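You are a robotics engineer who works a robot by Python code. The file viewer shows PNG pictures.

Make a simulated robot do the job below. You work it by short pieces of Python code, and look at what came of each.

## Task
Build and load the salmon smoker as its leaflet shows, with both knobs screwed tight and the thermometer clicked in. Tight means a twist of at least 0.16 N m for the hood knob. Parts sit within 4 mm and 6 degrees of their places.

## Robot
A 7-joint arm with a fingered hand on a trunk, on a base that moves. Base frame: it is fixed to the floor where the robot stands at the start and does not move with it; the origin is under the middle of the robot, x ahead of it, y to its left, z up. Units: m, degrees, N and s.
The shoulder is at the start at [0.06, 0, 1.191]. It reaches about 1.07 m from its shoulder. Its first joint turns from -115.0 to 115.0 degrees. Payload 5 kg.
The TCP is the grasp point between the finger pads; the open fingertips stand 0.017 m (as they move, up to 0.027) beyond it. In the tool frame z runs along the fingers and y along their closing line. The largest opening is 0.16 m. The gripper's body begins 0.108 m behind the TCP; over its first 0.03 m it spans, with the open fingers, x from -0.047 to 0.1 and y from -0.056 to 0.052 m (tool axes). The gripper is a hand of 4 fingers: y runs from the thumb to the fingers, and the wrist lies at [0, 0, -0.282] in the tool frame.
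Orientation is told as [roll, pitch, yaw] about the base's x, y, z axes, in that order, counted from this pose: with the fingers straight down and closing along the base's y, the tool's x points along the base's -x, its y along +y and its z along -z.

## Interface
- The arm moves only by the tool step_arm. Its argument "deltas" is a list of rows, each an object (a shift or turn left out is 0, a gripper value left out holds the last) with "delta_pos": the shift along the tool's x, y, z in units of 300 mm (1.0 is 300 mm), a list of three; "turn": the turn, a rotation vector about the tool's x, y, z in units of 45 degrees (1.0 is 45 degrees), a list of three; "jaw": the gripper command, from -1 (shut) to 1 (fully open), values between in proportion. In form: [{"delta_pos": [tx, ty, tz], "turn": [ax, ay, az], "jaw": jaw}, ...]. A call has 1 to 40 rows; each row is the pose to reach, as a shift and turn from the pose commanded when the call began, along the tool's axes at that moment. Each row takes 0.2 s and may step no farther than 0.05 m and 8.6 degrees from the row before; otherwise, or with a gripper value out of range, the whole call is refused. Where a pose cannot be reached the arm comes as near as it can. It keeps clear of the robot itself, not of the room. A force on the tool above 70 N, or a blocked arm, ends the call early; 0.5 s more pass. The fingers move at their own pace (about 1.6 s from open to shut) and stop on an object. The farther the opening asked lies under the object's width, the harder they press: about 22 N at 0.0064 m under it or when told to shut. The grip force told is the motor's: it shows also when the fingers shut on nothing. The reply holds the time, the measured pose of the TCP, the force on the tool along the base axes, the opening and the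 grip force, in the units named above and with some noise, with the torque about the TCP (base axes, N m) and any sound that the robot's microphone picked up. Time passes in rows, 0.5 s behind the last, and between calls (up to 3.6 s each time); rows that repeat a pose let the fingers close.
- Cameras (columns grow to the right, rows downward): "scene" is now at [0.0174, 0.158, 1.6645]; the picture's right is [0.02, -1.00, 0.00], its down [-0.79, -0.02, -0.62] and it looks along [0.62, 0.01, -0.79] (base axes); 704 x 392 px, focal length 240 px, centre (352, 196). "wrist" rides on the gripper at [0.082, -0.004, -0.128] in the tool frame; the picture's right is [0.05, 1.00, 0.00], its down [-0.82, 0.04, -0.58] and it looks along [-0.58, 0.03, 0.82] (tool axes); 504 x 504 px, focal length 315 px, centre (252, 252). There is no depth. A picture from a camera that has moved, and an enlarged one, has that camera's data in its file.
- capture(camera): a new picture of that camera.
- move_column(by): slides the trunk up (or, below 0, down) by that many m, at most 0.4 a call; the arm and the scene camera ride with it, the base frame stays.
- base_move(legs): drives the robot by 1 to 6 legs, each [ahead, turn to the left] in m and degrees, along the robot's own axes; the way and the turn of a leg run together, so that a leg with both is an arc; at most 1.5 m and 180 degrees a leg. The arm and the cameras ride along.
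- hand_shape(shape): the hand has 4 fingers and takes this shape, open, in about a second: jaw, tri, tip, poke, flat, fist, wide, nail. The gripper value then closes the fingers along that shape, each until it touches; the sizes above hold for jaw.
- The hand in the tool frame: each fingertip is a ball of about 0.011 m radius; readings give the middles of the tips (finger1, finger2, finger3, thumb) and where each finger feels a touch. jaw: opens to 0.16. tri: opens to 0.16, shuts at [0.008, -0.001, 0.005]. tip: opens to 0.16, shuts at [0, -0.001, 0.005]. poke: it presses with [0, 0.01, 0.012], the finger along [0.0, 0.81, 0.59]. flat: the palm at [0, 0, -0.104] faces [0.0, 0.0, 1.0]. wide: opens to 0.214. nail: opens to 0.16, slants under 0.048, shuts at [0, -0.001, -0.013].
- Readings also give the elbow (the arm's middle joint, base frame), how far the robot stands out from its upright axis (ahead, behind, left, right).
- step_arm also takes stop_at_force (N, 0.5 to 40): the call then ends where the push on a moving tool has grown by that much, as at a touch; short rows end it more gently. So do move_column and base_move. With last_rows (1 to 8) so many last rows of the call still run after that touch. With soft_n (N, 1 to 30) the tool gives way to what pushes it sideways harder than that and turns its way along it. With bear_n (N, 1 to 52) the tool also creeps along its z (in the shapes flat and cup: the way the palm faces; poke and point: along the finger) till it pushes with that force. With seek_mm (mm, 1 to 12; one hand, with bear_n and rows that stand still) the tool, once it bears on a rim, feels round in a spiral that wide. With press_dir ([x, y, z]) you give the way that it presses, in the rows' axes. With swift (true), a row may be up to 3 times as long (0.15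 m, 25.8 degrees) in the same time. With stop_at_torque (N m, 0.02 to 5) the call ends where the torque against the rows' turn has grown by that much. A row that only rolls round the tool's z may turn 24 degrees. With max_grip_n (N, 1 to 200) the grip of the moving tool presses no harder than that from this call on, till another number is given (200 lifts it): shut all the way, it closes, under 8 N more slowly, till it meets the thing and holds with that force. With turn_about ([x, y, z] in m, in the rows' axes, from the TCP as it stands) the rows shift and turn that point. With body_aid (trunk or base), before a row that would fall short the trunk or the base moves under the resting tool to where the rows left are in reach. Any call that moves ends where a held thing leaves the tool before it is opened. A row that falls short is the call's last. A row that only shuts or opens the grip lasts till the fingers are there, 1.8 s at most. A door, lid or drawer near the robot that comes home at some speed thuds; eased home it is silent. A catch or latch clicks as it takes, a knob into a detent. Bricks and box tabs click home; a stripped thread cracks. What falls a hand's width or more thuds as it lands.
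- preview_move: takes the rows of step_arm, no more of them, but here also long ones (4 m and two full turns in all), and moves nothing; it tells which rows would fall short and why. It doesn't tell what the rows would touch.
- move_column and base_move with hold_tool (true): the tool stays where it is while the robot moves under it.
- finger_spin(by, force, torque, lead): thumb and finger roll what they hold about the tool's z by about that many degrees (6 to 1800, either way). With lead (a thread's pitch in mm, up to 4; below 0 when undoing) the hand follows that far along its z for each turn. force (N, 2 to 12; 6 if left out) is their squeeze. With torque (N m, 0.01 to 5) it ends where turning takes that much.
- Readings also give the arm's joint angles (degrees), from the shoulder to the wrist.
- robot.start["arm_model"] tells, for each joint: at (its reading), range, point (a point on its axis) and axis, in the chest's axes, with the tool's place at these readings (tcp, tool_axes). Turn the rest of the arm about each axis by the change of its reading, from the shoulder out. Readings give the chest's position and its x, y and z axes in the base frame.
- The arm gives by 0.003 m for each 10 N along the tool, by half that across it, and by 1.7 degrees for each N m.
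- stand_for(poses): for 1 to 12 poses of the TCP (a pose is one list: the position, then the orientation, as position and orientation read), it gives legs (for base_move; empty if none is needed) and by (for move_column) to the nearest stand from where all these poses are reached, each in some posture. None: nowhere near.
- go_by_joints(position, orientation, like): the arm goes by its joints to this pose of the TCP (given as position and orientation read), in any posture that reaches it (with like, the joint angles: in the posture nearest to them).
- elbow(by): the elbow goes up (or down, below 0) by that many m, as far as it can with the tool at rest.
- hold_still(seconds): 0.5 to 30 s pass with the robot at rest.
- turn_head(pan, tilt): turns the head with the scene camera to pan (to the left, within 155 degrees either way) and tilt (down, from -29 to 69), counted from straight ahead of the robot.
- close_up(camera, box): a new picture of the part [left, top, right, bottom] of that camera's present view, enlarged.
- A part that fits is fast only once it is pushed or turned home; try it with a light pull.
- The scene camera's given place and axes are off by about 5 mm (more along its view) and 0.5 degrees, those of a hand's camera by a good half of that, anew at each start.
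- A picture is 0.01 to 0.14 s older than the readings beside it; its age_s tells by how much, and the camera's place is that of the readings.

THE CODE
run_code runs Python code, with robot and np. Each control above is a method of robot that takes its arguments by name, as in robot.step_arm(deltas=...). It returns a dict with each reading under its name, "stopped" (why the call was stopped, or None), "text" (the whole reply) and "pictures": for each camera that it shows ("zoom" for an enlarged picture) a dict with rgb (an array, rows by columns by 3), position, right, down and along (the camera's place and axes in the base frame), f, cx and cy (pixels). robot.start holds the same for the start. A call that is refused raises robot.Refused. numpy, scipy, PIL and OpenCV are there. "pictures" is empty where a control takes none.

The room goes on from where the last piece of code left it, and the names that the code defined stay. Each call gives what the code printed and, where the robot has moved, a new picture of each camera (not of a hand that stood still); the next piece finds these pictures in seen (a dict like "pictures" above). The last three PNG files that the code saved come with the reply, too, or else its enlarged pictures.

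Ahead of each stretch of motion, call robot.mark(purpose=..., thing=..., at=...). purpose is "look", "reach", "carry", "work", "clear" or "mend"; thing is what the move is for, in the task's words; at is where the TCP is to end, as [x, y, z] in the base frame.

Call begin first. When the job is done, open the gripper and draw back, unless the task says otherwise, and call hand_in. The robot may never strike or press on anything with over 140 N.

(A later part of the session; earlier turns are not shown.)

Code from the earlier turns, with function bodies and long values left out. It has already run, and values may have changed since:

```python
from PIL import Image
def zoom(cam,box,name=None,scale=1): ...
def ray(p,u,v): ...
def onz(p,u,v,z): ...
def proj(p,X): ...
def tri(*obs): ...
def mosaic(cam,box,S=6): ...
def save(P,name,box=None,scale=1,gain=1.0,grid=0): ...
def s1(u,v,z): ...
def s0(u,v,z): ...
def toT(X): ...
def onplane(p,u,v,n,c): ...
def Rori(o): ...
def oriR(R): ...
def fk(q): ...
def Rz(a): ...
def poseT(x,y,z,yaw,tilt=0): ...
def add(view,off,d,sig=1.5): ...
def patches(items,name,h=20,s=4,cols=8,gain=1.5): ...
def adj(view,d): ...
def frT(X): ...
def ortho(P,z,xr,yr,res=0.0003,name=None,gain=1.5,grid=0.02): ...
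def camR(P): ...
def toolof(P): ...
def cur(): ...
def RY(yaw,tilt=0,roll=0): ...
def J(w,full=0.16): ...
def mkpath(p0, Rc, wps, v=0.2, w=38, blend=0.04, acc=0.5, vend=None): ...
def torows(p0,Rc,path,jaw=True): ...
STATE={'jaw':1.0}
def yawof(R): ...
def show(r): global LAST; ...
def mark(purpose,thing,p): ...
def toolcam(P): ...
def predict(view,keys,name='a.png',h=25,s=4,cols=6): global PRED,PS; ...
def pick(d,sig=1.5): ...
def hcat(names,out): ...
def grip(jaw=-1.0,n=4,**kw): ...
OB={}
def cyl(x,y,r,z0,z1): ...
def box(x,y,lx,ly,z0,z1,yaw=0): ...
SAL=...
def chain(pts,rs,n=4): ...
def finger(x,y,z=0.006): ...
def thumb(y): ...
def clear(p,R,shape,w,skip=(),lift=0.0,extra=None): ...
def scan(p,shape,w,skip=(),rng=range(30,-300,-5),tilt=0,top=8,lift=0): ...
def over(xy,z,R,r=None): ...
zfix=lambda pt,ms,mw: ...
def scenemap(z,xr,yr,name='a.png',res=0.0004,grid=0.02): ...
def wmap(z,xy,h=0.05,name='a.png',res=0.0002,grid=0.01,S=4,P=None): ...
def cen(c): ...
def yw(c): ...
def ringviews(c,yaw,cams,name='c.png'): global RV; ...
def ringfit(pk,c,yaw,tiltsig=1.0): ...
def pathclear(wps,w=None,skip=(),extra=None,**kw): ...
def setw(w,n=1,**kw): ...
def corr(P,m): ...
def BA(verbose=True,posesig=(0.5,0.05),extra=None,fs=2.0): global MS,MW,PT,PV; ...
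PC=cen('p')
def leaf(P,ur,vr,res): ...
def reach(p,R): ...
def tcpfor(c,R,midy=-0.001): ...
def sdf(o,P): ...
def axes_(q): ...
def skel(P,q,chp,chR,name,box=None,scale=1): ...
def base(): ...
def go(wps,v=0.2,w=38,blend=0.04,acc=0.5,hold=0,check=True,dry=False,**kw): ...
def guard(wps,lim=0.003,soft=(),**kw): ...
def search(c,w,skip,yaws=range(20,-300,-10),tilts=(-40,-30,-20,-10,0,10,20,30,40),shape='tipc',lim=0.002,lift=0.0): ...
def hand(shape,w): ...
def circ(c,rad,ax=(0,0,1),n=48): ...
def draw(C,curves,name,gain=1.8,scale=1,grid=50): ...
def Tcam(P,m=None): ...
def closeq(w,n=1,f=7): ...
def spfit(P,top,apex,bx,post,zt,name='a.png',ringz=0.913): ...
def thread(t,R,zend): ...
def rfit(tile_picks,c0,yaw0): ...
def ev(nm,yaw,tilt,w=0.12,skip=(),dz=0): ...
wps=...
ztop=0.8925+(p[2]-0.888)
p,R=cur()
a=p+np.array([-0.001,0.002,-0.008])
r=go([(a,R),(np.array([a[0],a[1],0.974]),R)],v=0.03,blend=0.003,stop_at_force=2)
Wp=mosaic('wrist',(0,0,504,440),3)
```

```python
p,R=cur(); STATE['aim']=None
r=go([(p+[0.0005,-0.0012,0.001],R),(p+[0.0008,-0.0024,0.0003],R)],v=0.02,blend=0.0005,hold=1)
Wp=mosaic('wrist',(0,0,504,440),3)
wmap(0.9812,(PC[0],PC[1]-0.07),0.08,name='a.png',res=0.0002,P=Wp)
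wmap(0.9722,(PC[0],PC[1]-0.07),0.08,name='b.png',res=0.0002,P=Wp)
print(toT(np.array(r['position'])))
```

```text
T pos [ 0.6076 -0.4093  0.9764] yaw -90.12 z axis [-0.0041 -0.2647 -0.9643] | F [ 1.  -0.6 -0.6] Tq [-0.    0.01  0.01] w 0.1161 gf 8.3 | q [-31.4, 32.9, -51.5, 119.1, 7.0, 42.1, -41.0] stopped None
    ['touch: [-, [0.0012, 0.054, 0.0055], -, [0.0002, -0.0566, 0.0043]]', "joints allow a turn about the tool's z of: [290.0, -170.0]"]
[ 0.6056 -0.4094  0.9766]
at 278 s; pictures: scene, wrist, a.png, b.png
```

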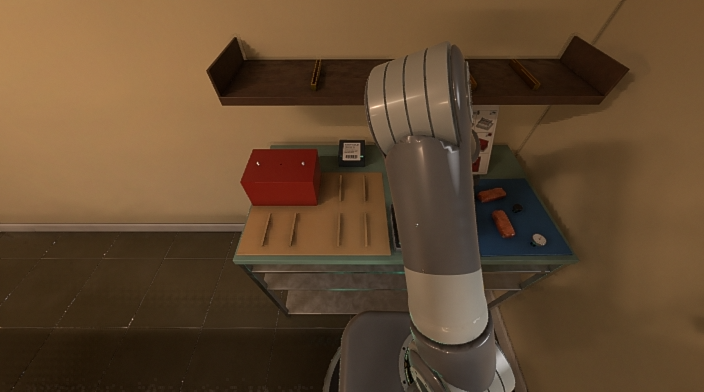

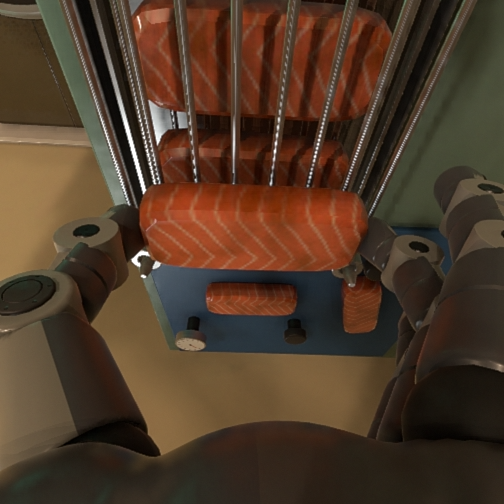

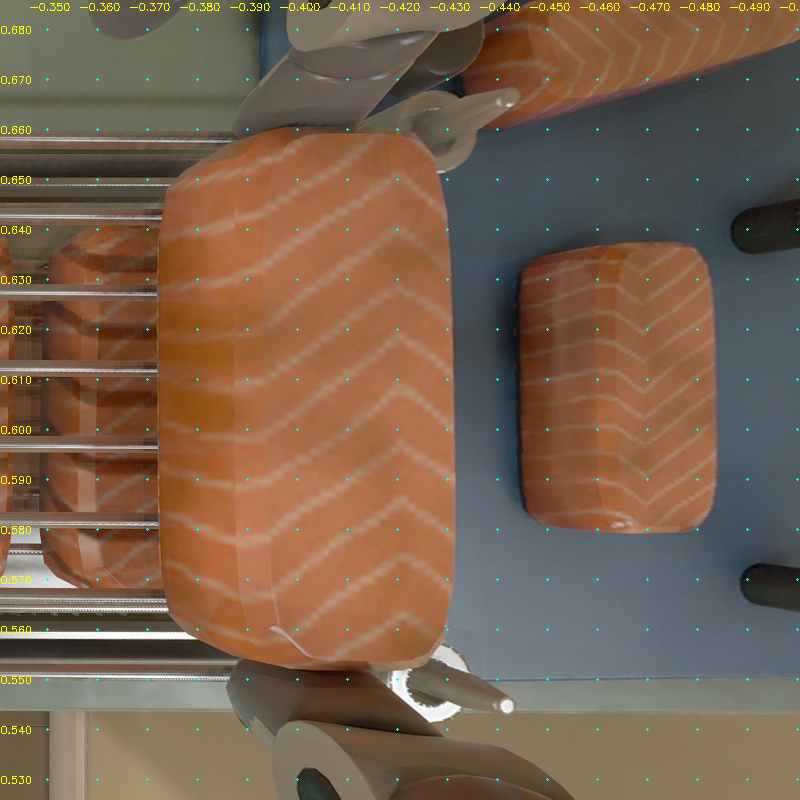

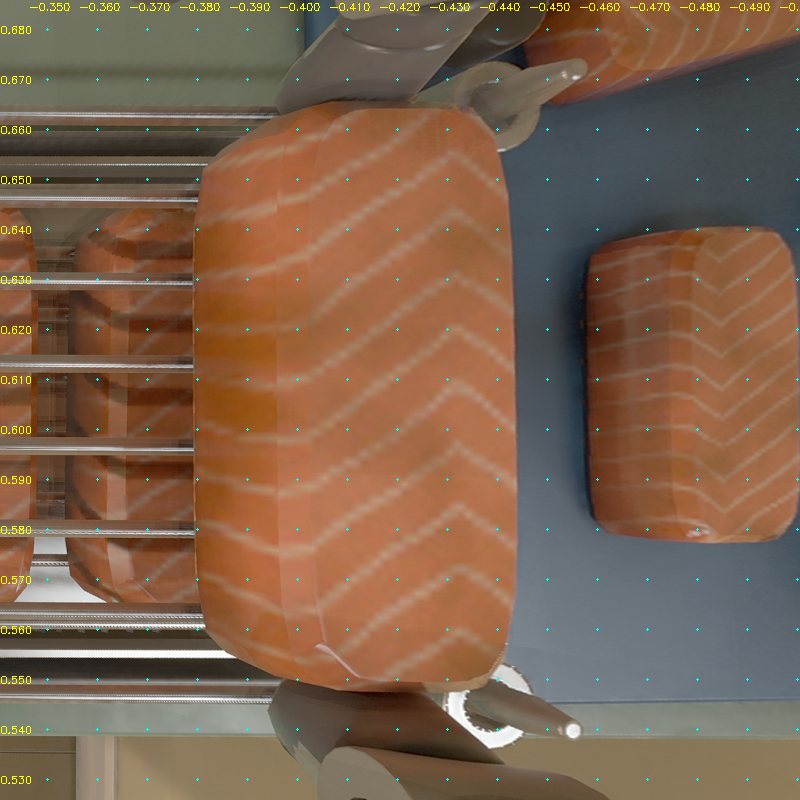

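```python
p,R=cur()
mark('clear','salmon fillet',p+[0,0,0.04])
STATE['aim']=None
r=setw(0.135)
OB['s2R']=box(PC[0],PC[1]-0.06,0.055,0.022,0.957,0.982)
x,y,a=SAL['C']; Rg=RY(-78.5); g=tcpfor(np.array([x,y,0.883]),Rg)
wps=[(p+[0,0,0.045],R,J(0.135)),(np.array([0.68,-0.54,1.01]),RY(-84,-7),J(0.1)),(g+[0,0,0.05],Rg,J(0.064))]
print(pathclear(wps,skip=['plate','rack1']))
assert r['gripper_force']<1
mark('reach','salmon fillet',g)
r=go(wps,v=0.18,w=40,blend=0.03,hold=1)
Wp=mosaic('wrist',(0,0,504,440),3)
wmap(0.8925,(0.7475,-0.6375),0.08,name='a.png',res=0.0002,P=Wp)
```

```text
T pos [ 0.6074 -0.4094  0.9768] yaw -90.12 z axis [-0.0038 -0.2648 -0.9643] | F [-0.7 -0.5  0.5] Tq [ 0.01 -0.04  0.  ] w 0.1354 gf 0.1 | q [-31.4, 32.9, -51.6, 119.1, 7.0, 42.1, -41.0] stopped None
    ['mean force: [0.09, -0.04, -0.41]', "joints allow a turn about the tool's z of: [290.0, -170.0]"]
[(0.0244, 'shelf', array([ 0.748, -0.637,  0.938])), (0.0316, 'pFR', array([ 0.629, -0.447,  1.018])), (0.0346, 'pBR', array([ 0.607, -0.409,  0.994]))]
T pos [ 0.7495 -0.6372  0.9372] yaw -78.54 z axis [ 0.0053  0.0053 -1.    ] | F [0.1 0.6 0.3] Tq [ 0.04  0.   -0.02] w 0.0623 gf 0.1 | q [18.6, 61.3, -30.8, 59.3, 7.6, 78.3, -82.8] stopped None
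    ["joints allow a turn about the tool's z of: [290.0, -110.0]"]
at 283 s; pictures: scene, wrist, a.png
```

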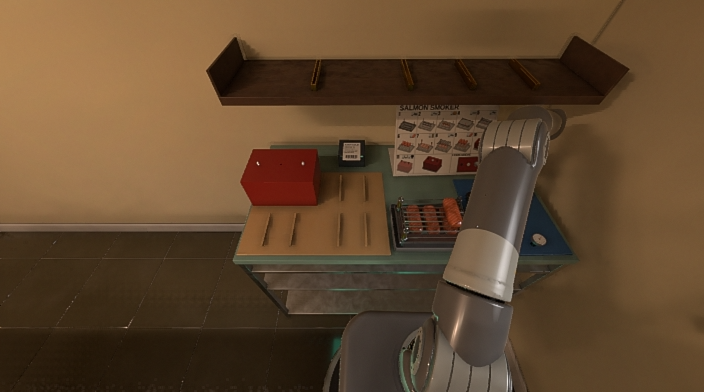

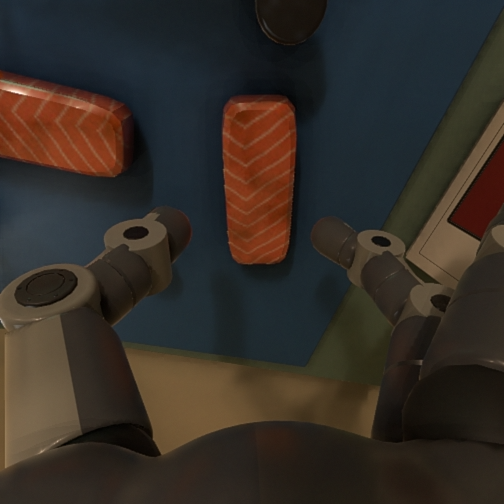

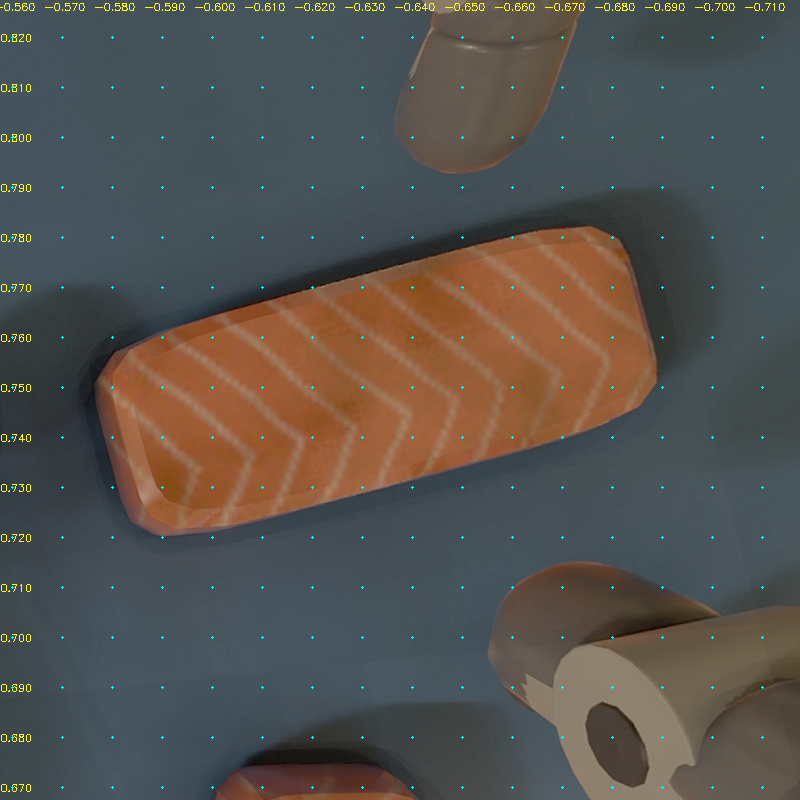

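```python
SAL['C']=(0.7517,-0.6357,-75.5); OB['salC']=box(0.7517,-0.6357,0.054,0.022,0.8675,0.8925,-75.5)
x,y,a=SAL['C']; Rg=RY(-75.5); g=tcpfor(np.array([x,y,0.8835]),Rg)
wps=[(g+[0,0,0.03],Rg,J(0.06)),(g,Rg,J(0.06))]
print(pathclear(wps,skip=['plate','rack1']), clear(g,Rg,'tip',0.06,skip=['salC']))
r=go(wps,v=0.07,blend=0.01,hold=1)
print(r['fingertips'])
```

```text
[(0.0129, 'leaf', array([ 0.753, -0.635,  0.888])), (0.0189, 'salC', array([ 0.753, -0.635,  0.904])), (0.0247, 'shelf', array([ 0.751, -0.637,  0.931]))] (0.0129, 'leaf')
T pos [ 0.751  -0.6336  0.8894] yaw -75.62 z axis [-0.001   0.0036 -1.    ] | F [-0.4 -0.1 -1.2] Tq [-0.01 -0.    0.02] w 0.0603 gf 0.1 | q [19.2, 65.2, -28.7, 58.7, 8.8, 74.0, -83.4] stopped None
    ["joints allow a turn about the tool's z of: [290.0, -110.0]"]
[[0.0297, 0.1222, -0.0126], [0.0001, 0.0406, 0.006], [-0.0297, 0.1236, -0.0141], [-0.0001, -0.0429, 0.0043]]
at 285 s; pictures: scene, wrist
```

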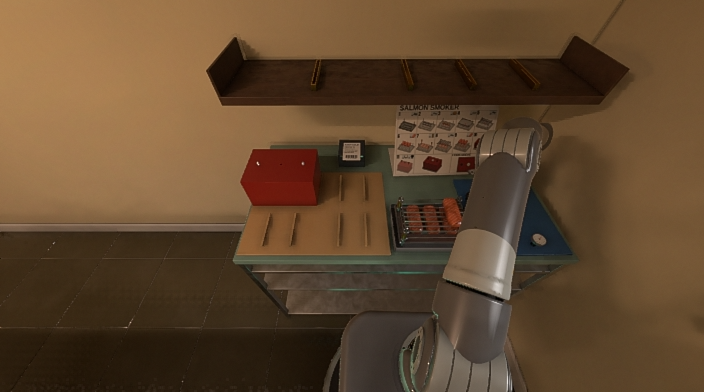

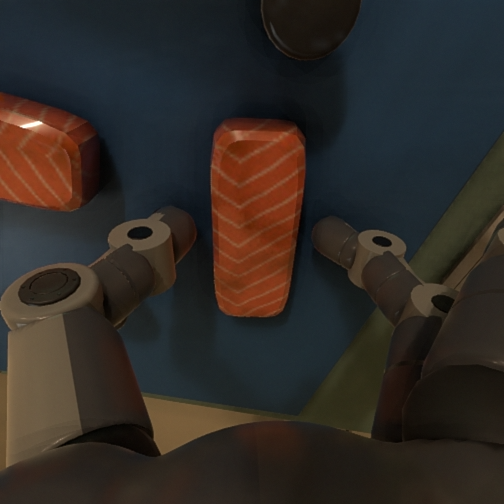

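```python
Wp=mosaic('wrist',(0,0,504,440),3)
p,R=cur()
wmap(0.8925,(0.7517,-0.6357),0.07,name='a.png',res=0.0002,P=Wp)
print(p, p+R@np.array([0,0.0406,0.006]), p+R@np.array([0,-0.0429,0.0043]), toT(np.array(r['position'])))
```

```text
[ 0.751  -0.6336  0.8894] [ 0.7903 -0.6235  0.8834] [ 0.7095 -0.6442  0.8851] [ 0.7515 -0.6356  0.8878]
at 285 s; pictures: a.png
```

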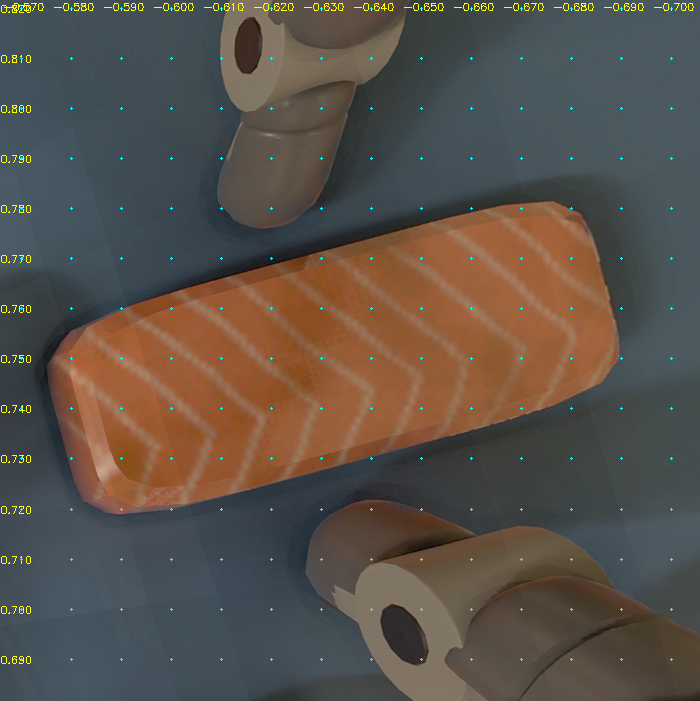

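```python
r=grip(J(0.032),n=1,max_grip_n=8)
p,R=cur(); zC=p[2]
Rp=RY(-0.16); tp=tcpfor(np.array([PC[0],PC[1]+0.06,0.8835+0.089]),Rp)
mark('carry','salmon fillet',tp)
OB.pop('salC',None)
print(r['grip_width'],r['gripper_force'])
assert r['gripper_force']>5
wps=[(p+[-0.004,0,0.035],R)]
print(pathclear(wps,w=0.044,skip=['plate','rack1']))
r=go(wps,v=0.08)
```

```text
T pos [ 0.7514 -0.6335  0.8889] yaw -75.62 z axis [-0.0004  0.0036 -1.    ] | F [ 0.  -0.1  0. ] Tq [-0.    0.04  0.03] w 0.041 gf 8.6 | q [19.2, 65.2, -28.7, 58.7, 8.9, 73.9, -83.4] stopped None
    ['mean force: [-0.08, -0.03, 0.42]', 'touch: [-, [-0.0002, 0.0208, 0.006], -, [0.0, -0.0235, 0.0041]]', "joints allow a turn about the tool's z of: [290.0, -110.0]"]
[[0.0303, 0.1111, -0.0031], [0.0005, 0.03, 0.0064], [-0.03, 0.1105, -0.0023], [-0.0001, -0.0333, 0.0034]]
0.041 8.6
[(0.0174, 'leaf', array([ 0.751, -0.634,  0.894])), (0.0286, 'shelf', array([ 0.747, -0.634,  0.924]))]
T pos [ 0.7472 -0.6347  0.9244] yaw -75.65 z axis [-0.      0.0044 -1.    ] | F [ 0.5 -0.7 -1.4] Tq [ 0.02 -0.   -0.02] w 0.041 gf 7.9 | q [18.1, 61.9, -30.6, 60.5, 8.3, 76.6, -85.1] stopped None
    ['touch: [-, [-0.0002, 0.0207, 0.0067], -, [0.0003, -0.0232, 0.0039]]', "joints allow a turn about the tool's z of: [290.0, -110.0]"]
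at 287 s; pictures: scene, wrist
```

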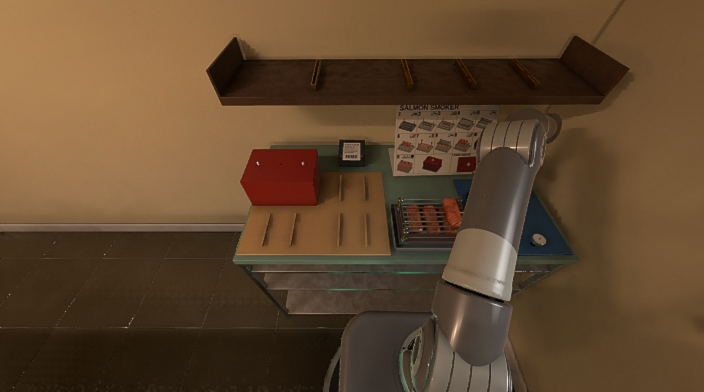

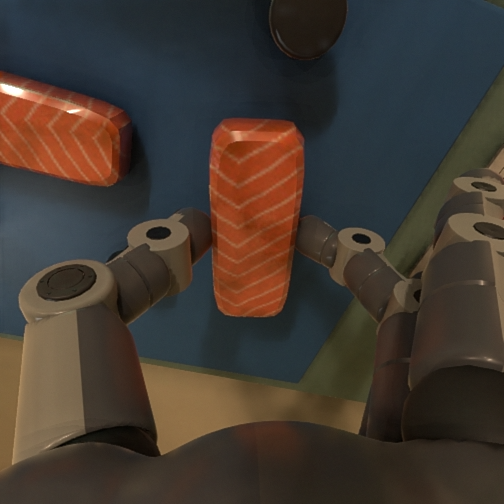

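```python
p,R=cur()
wps=[(np.array([0.72,-0.6,0.995]),RY(-65)),(np.array([0.65,-0.47,1.03]),RY(-30)),(np.array([0.608,-0.32,1.025]),Rp),(tp+[0,0,0.016],Rp)]
print(tp,pathclear(wps,w=0.044,skip=['plate','rack1']))
r=go(wps,v=0.18,w=40,blend=0.04,hold=1)
Wp=mosaic('wrist',(0,0,504,440),3)
p,R=cur()
ztop=0.8925+(p[2]-0.8884)
wmap(ztop,(PC[0],PC[1]+0.06),0.075,name='a.png',res=0.0002,P=Wp)
wmap(0.9722,(PC[0],PC[1]+0.06),0.075,name='b.png',res=0.0002,P=Wp)
print(ztop,toT(np.array(r['position'])))
```

```text
[ 0.6058 -0.2895  0.9775] [(0.0175, 'rack2', array([ 0.606, -0.29 ,  0.993])), (0.0285, 's2R', array([ 0.62 , -0.363,  1.026])), (0.0294, 'shelf', array([ 0.745, -0.632,  0.931]))]
T pos [ 0.6043 -0.2906  0.9928] yaw 0.04 z axis [-0.0029  0.0037 -1.    ] | F [ 0.1  0.2 -0.9] Tq [-0.02  0.   -0.03] w 0.0412 gf 7.9 | q [-8.3, 19.4, -16.5, 120.1, -4.4, 48.5, -118.0] stopped None
    ['touch: [-, [0.0001, 0.0209, 0.0063], -, [0.0004, -0.0227, 0.0045]]', "joints allow a turn about the tool's z of: [360.0, -60.0]"]
0.9968840811452258 [ 0.6049 -0.2907  0.9937]
at 290 s; pictures: scene, wrist, a.png, b.png
```

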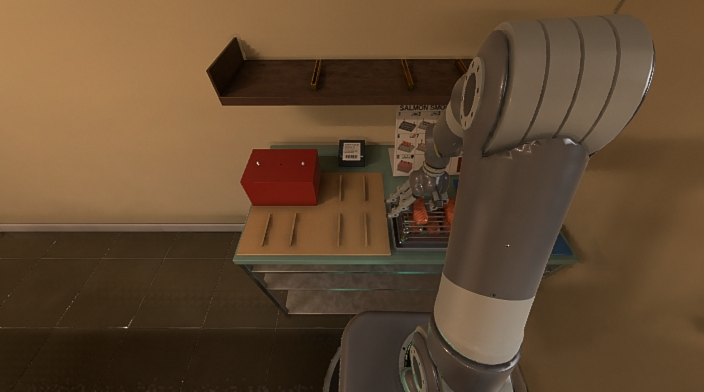

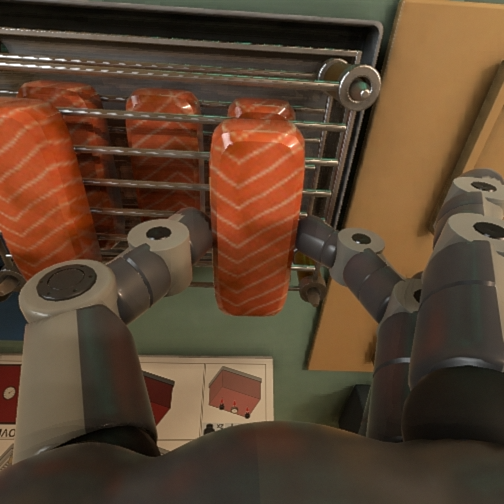

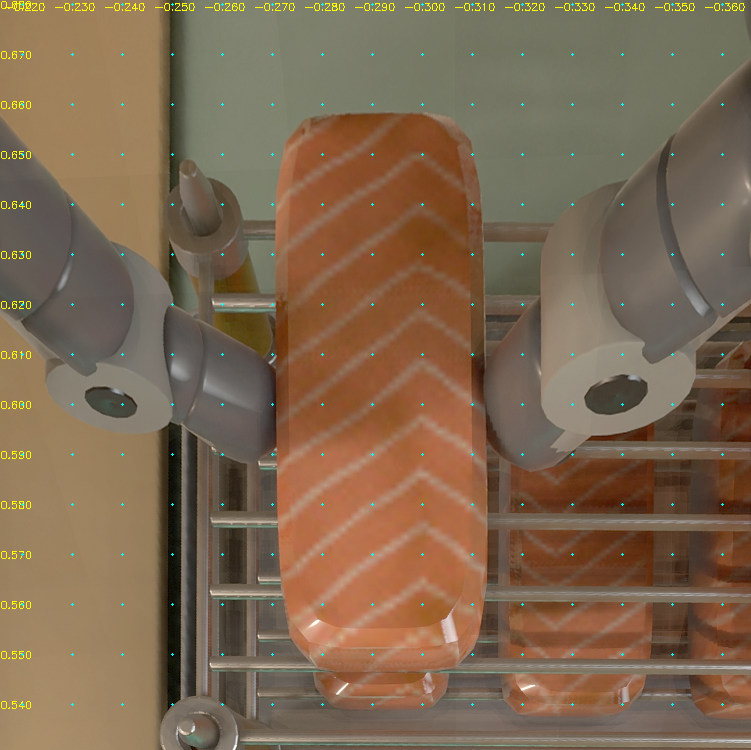

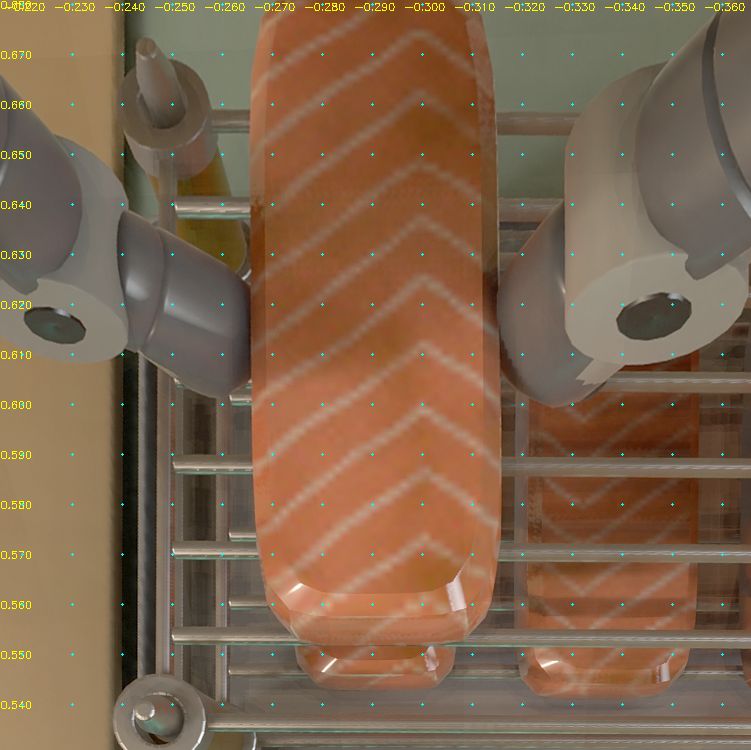

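```python
p,R=cur(); STATE['aim']=None
a=p+np.array([-0.0005,0.0010,-0.008])
r=go([(a,R),(np.array([a[0],a[1],0.973]),R)],v=0.03,blend=0.003,stop_at_force=2)
Wp=mosaic('wrist',(0,0,504,440),3)
wmap(0.9812,(PC[0],PC[1]+0.06),0.075,name='a.png',res=0.0002,P=Wp)
wmap(0.9722,(PC[0],PC[1]+0.06),0.075,name='b.png',res=0.0002,P=Wp)
print(toT(np.array(r['position'])))
```

```text
T pos [ 0.6041 -0.2894  0.9755] yaw 0.01 z axis [-0.0023  0.0043 -1.    ] | F [ 0.4 -0.3 -0.5] Tq [-0.01  0.02  0.01] w 0.0415 gf 7.7 | q [-7.6, 21.1, -15.8, 120.8, -2.8, 45.8, -117.8] stopped stopped in row 6: the force on the tool changed by as much as was asked; the commanded pose now lies on the row's line, as far along as the tool got
    ['touch: [-, [0.0005, 0.0208, 0.0059], -, [-0.0008, -0.0235, 0.0046]]', "joints allow a turn about the tool's z of: [360.0, -100.0]", "stopped in row 6: the force on the tool changed by as much as was asked; the commanded pose now lies on the row's line, as far along as the tool got"]
[ 0.6048 -0.2896  0.9761]
at 292 s; pictures: scene, wrist, a.png, b.png
```

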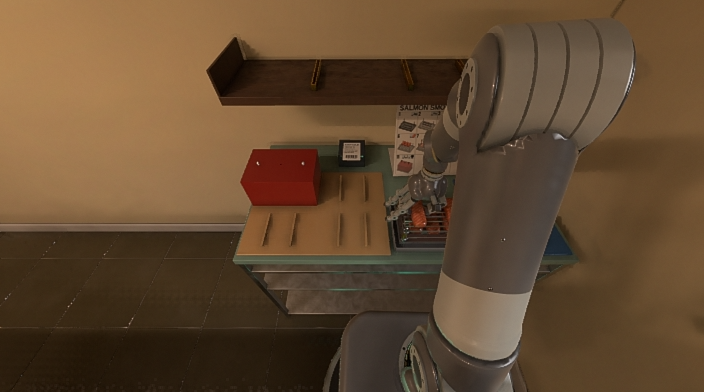

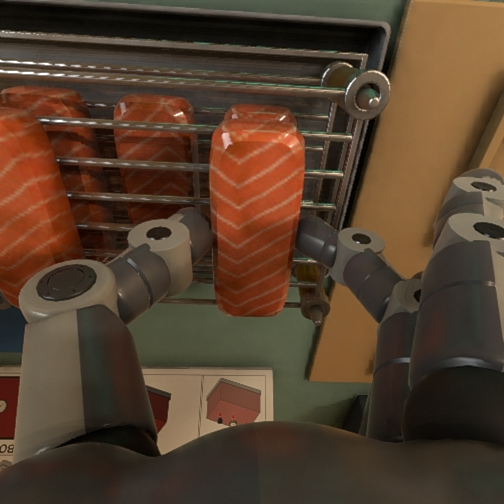

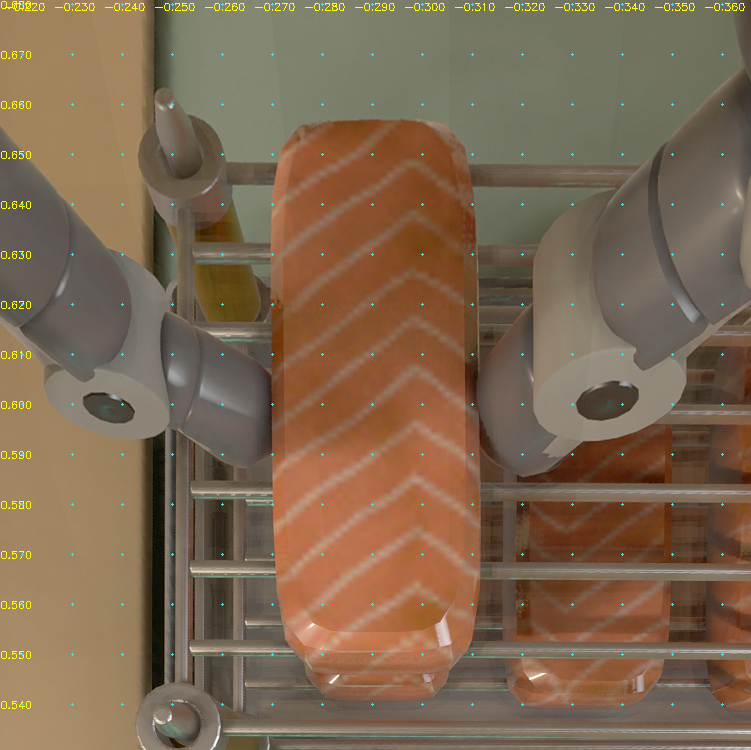

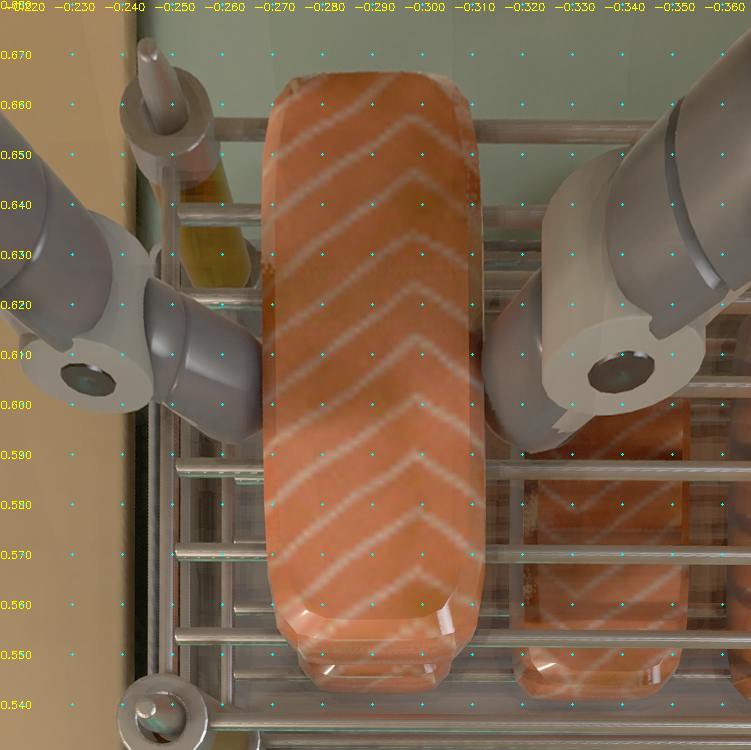

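```python
p,R=cur()
mark('clear','salmon fillet',p+[0,0,0.04])
STATE['aim']=None
r=setw(0.062)
assert r['gripper_force']<1
OB['s2L']=box(PC[0],PC[1]+0.06,0.055,0.022,0.957,0.982)
x,y,a=SAL['A']; Rg=RY(-90.5); g=tcpfor(np.array([x,y,0.884]),Rg)
wps=[(p+[0,0,0.05],R,J(0.062)),(np.array([0.61,-0.53,1.025]),RY(-65),J(0.11)),(np.array([0.613,-0.61,0.99]),RY(-88),J(0.122)),(g+[0,0,0.045],Rg,J(0.122))]
print(pathclear(wps,skip=['plate','rack1']))
mark('reach','salmon fillet',g)
r=go(wps,v=0.2,w=42,blend=0.03,hold=1)
Wp=mosaic('wrist',(0,0,504,440),3)
wmap(0.8925,(x,y),0.08,name='a.png',res=0.0002,P=Wp)
```

```text
T pos [ 0.6043 -0.2894  0.9755] yaw 0.03 z axis [-0.002   0.0044 -1.    ] | F [0.  0.2 0.6] Tq [-0.    0.01  0.01] w 0.0614 gf 0.1 | q [-7.6, 21.1, -15.7, 120.8, -2.8, 45.8, -117.9] stopped None
    ['mean force: [0.12, -0.18, -0.21]', "joints allow a turn about the tool's z of: [360.0, -100.0]"]
[(0.0066, 'rack2', array([ 0.604, -0.289,  0.983])), (0.0228, 's2L', array([ 0.604, -0.289,  1.002])), (0.0272, 's2R', array([ 0.606, -0.361,  1.025]))]
T pos [ 0.6159 -0.6282  0.9357] yaw -90.60 z axis [ 0.002  -0.0045 -1.    ] | F [-0.2  1.  -0.1] Tq [ 0.02 -0.01  0.01] w 0.1203 gf 0.0 | q [15.8, 47.0, -34.4, 90.7, 15.0, 60.9, -78.7] stopped None
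    ["joints allow a turn about the tool's z of: [320.0, -140.0]"]
at 298 s; pictures: scene, wrist, a.png
```

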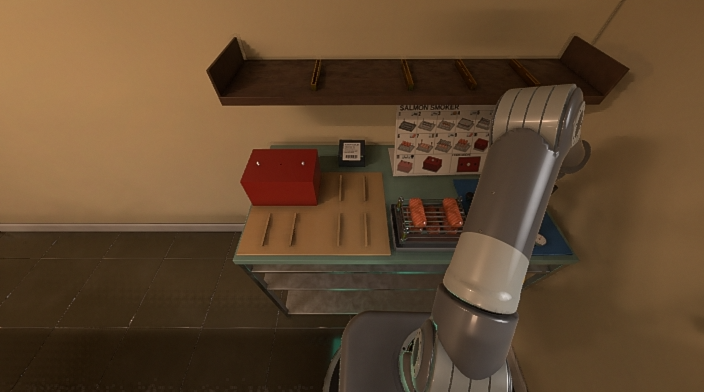

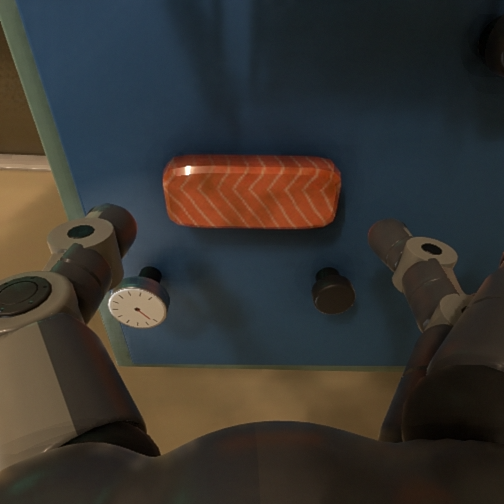

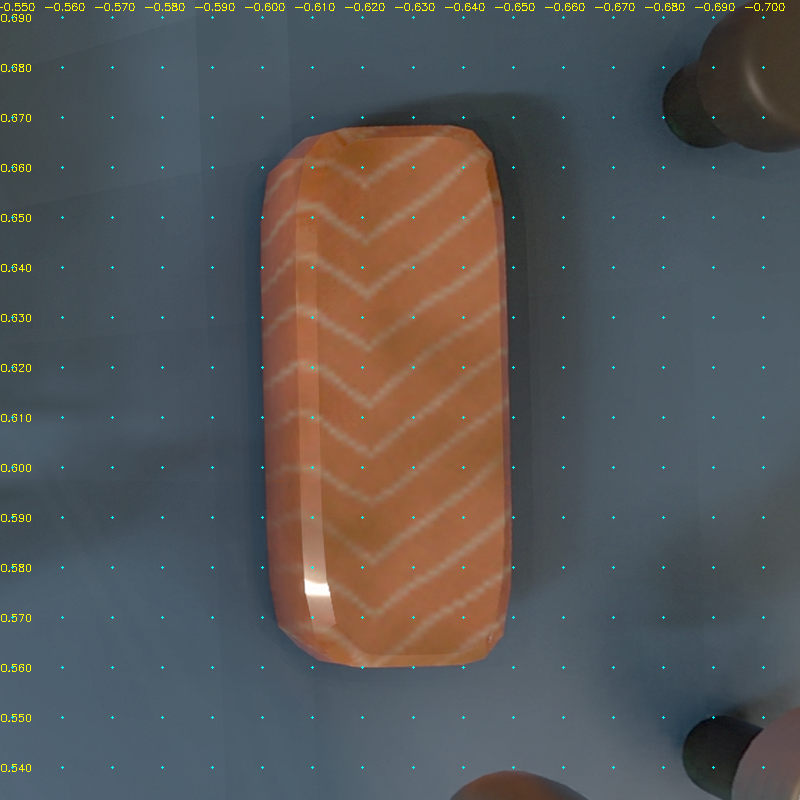

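```python
WT=mosaic('wrist',(90,250,380,340),6)
Image.fromarray(np.clip(WT['rgb']*1.8,0,255).astype(np.uint8)).save('d.png')
SAL['A']=(0.6143,-0.6293,0.8); OB['salA']=box(0.6143,-0.6293,0.054,0.022,0.8675,0.8925,0.8)
x,y,a=SAL['A']; Rg=RY(-89.3); g=tcpfor(np.array([x,y,0.8835]),Rg)
wps=[(g+[0,0,0.028],Rg,J(0.122)),(g,Rg,J(0.122))]
guard(wps,skip=['plate','rack1'])
r=go(wps,v=0.07,blend=0.01,hold=1)
r=grip(J(0.095),n=1,max_grip_n=8)
zA=cur()[0][2]
```

```text
[(0.0302, 'knob2', array([ 0.615, -0.629,  0.888])), (0.0335, 'salA', array([ 0.615, -0.629,  0.903]))]
T pos [ 0.6145 -0.6285  0.8883] yaw -89.12 z axis [ 0.0008 -0.0051 -1.    ] | F [-0.4  0.3 -0.6] Tq [-0.    0.01  0.02] w 0.1203 gf 0.1 | q [17.7, 50.8, -31.5, 90.7, 18.1, 55.9, -79.7] stopped None
    ["joints allow a turn about the tool's z of: [310.0, -140.0]"]
T pos [ 0.6142 -0.6283  0.8887] yaw -89.14 z axis [ 0.0001 -0.0052 -1.    ] | F [-0.4 -0.2  1. ] Tq [-0.01 -0.02  0.  ] w 0.1061 gf 7.9 | q [17.6, 50.8, -31.6, 90.7, 18.0, 56.0, -79.6] stopped None
    ['mean force: [0.34, -0.16, 0.22]', 'touch: [-, [-0.0006, 0.0543, 0.0074], -, [0.0006, -0.0566, 0.0051]]', "joints allow a turn about the tool's z of: [310.0, -140.0]"]
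[[0.0298, 0.1126, -0.0051], [0.0004, 0.0621, 0.0067], [-0.0304, 0.1126, -0.0047], [0.0006, -0.0663, 0.0057]]
at 300 s; pictures: scene, wrist, d.png
```

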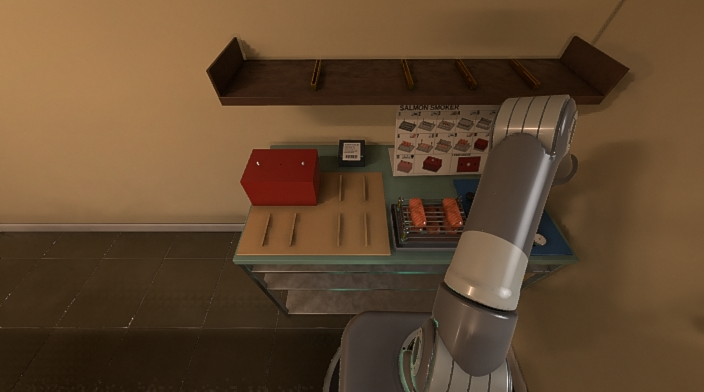

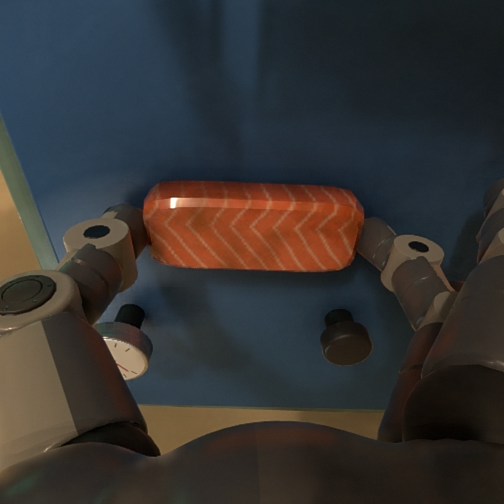

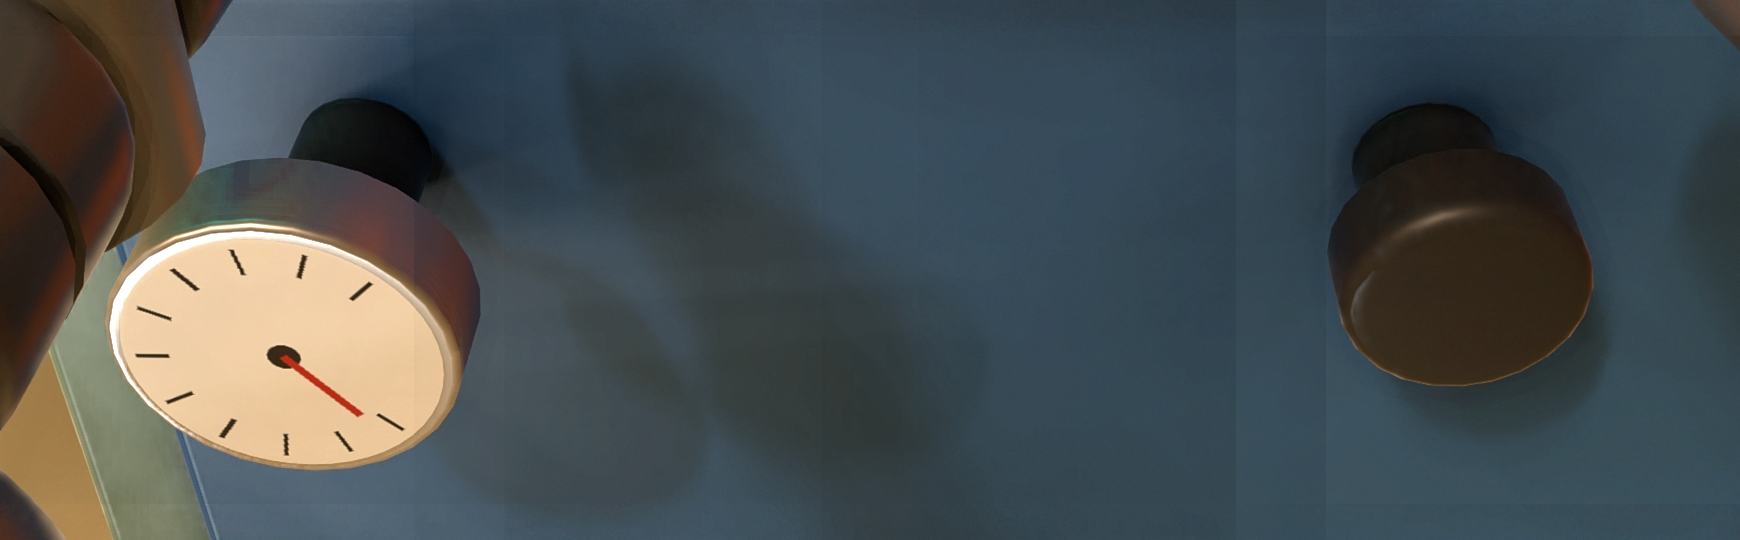

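```python
WT2=mosaic('wrist',(90,290,390,390),6)
p,R=cur()
Rp=RY(-90.16); tp=tcpfor(np.array([PC[0],PC[1],0.8835+0.089]),Rp)
mark('carry','salmon fillet',tp)
OB.pop('salA',None)
wps=[(p+[0,0.005,0.06],R),(np.array([0.61,-0.55,1.022]),Rp),(np.array([0.607,-0.37,1.028]),Rp),(tp+[0,0,0.03],Rp)]
print(tp,pathclear(wps,w=0.105,skip=['plate','rack1']))
r=go(wps,v=0.18,w=40,blend=0.03,hold=1)
Wp=mosaic('wrist',(0,0,504,440),3)
p,R=cur()
ztop=0.8925+(p[2]-zA)
wmap(ztop,(PC[0],PC[1]),0.075,name='a.png',res=0.0002,P=Wp)
wmap(0.9812,(PC[0],PC[1]),0.1,name='b.png',res=0.00025,P=Wp)
print(ztop,toT(np.array(r['position'])))
```

```text
[ 0.6068 -0.3505  0.9775] [(0.0301, 'knob2', array([ 0.614, -0.628,  0.896])), (0.035, 'pBR', array([ 0.609, -0.461,  1.025])), (0.0388, 'rack2', array([ 0.607, -0.351,  1.007]))]
T pos [ 0.6071 -0.3505  1.0088] yaw -90.01 z axis [-0.003  -0.0016 -1.    ] | F [-0.5 -0.4 -1.3] Tq [ 0.01 -0.03 -0.01] w 0.1159 gf 8.0 | q [-20.8, 23.3, -40.1, 117.1, 5.9, 54.5, -47.3] stopped None
    ['touch: [-, [0.0003, 0.0549, 0.0061], -, [-0.0006, -0.055, 0.0041]]', "joints allow a turn about the tool's z of: [320.0, -140.0]"]
1.0125863838826965 [ 0.607  -0.3506  1.008 ]
at 303 s; pictures: scene, wrist, a.png, b.png
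```

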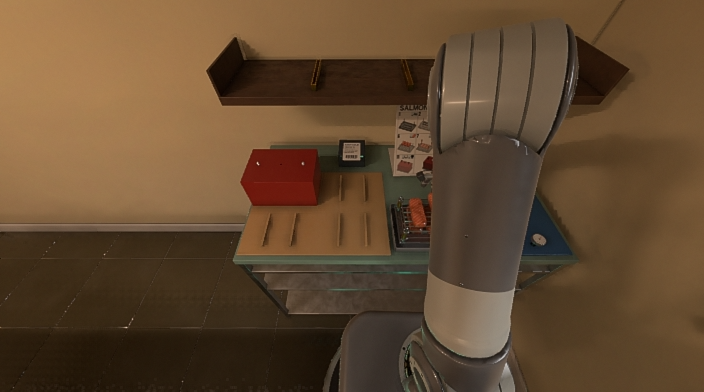

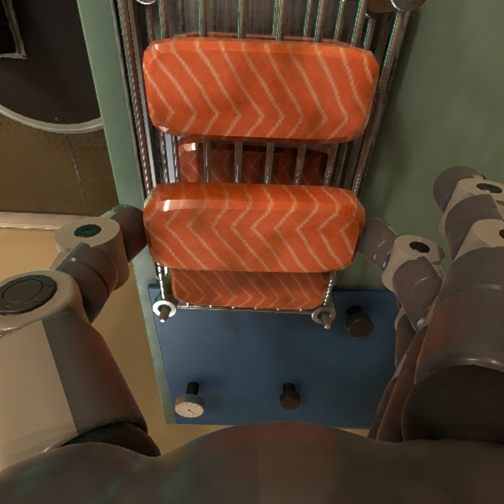

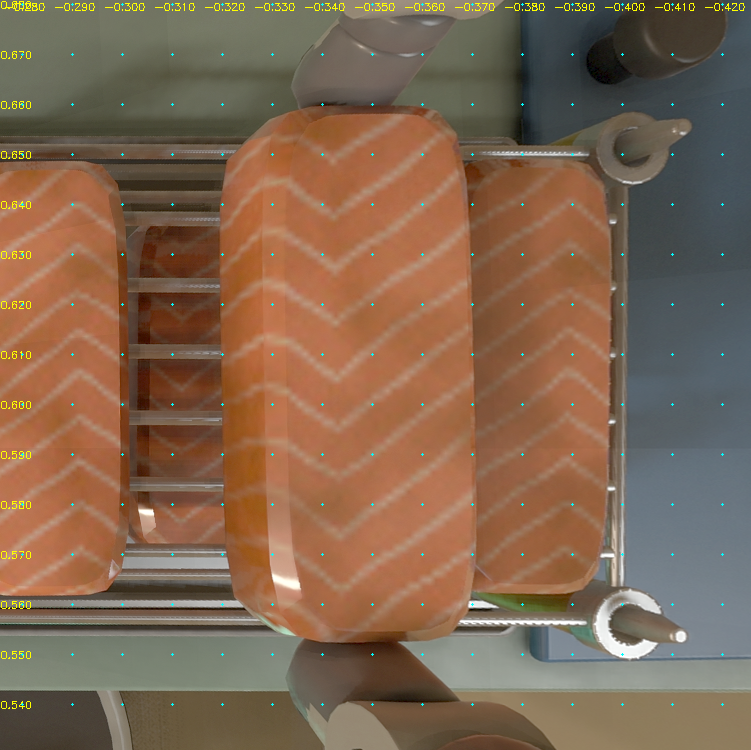

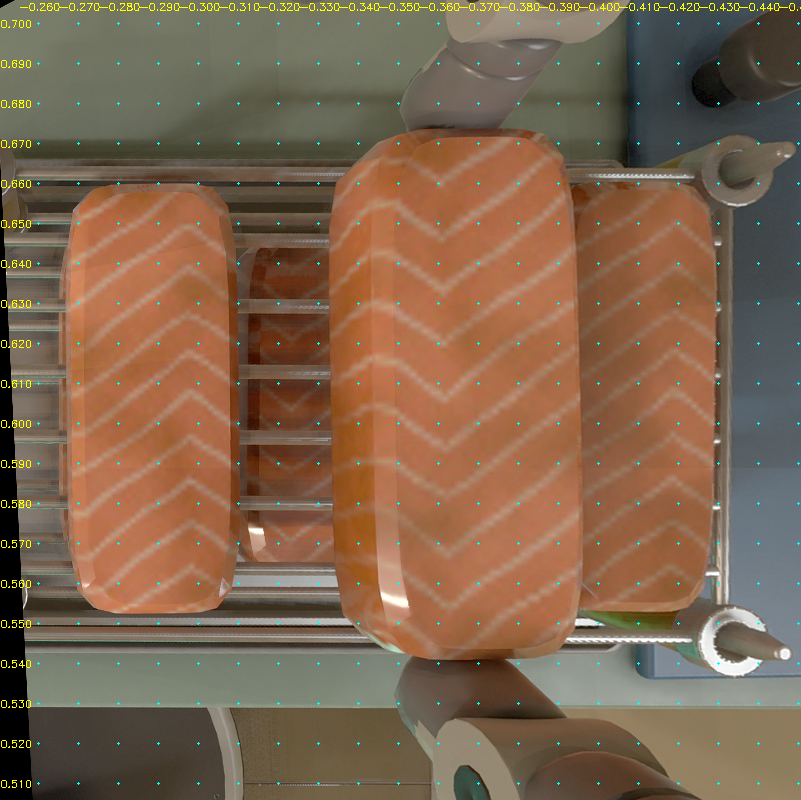

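```python
p,R=cur(); STATE['aim']=None
a=p+np.array([-0.0004,0.0004,-0.015])
r=go([(a,R),(np.array([a[0],a[1],0.973]),R)],v=0.03,blend=0.003,stop_at_force=2)
Wp=mosaic('wrist',(0,0,504,440),3)
wmap(0.9812,(PC[0],PC[1]-0.01),0.11,name='a.png',res=0.00025,P=Wp)
print(toT(np.array(r['position'])))
```

```text
T pos [ 0.6067 -0.351   0.9777] yaw -90.18 z axis [ 0.0067  0.0004 -1.    ] | F [ 0.  -0.1 -1.4] Tq [-0.02 -0.07  0.  ] w 0.1155 gf 8.0 | q [-18.5, 26.2, -37.5, 118.7, 10.8, 49.3, -48.5] stopped stopped in row 9: the force on the tool changed by as much as was asked; the commanded pose now lies on the row's line, as far along as the tool got
    ['touch: [-, [-0.0001, 0.0551, 0.0058], -, [-0.0006, -0.0546, 0.0042]]', "joints allow a turn about the tool's z of: [320.0, -180.0]", "stopped in row 9: the force on the tool changed by as much as was asked; the commanded pose now lies on the row's line, as far along as the tool got"]
[ 0.6079 -0.3491  0.9766]
at 306 s; pictures: scene, wrist, a.png
```

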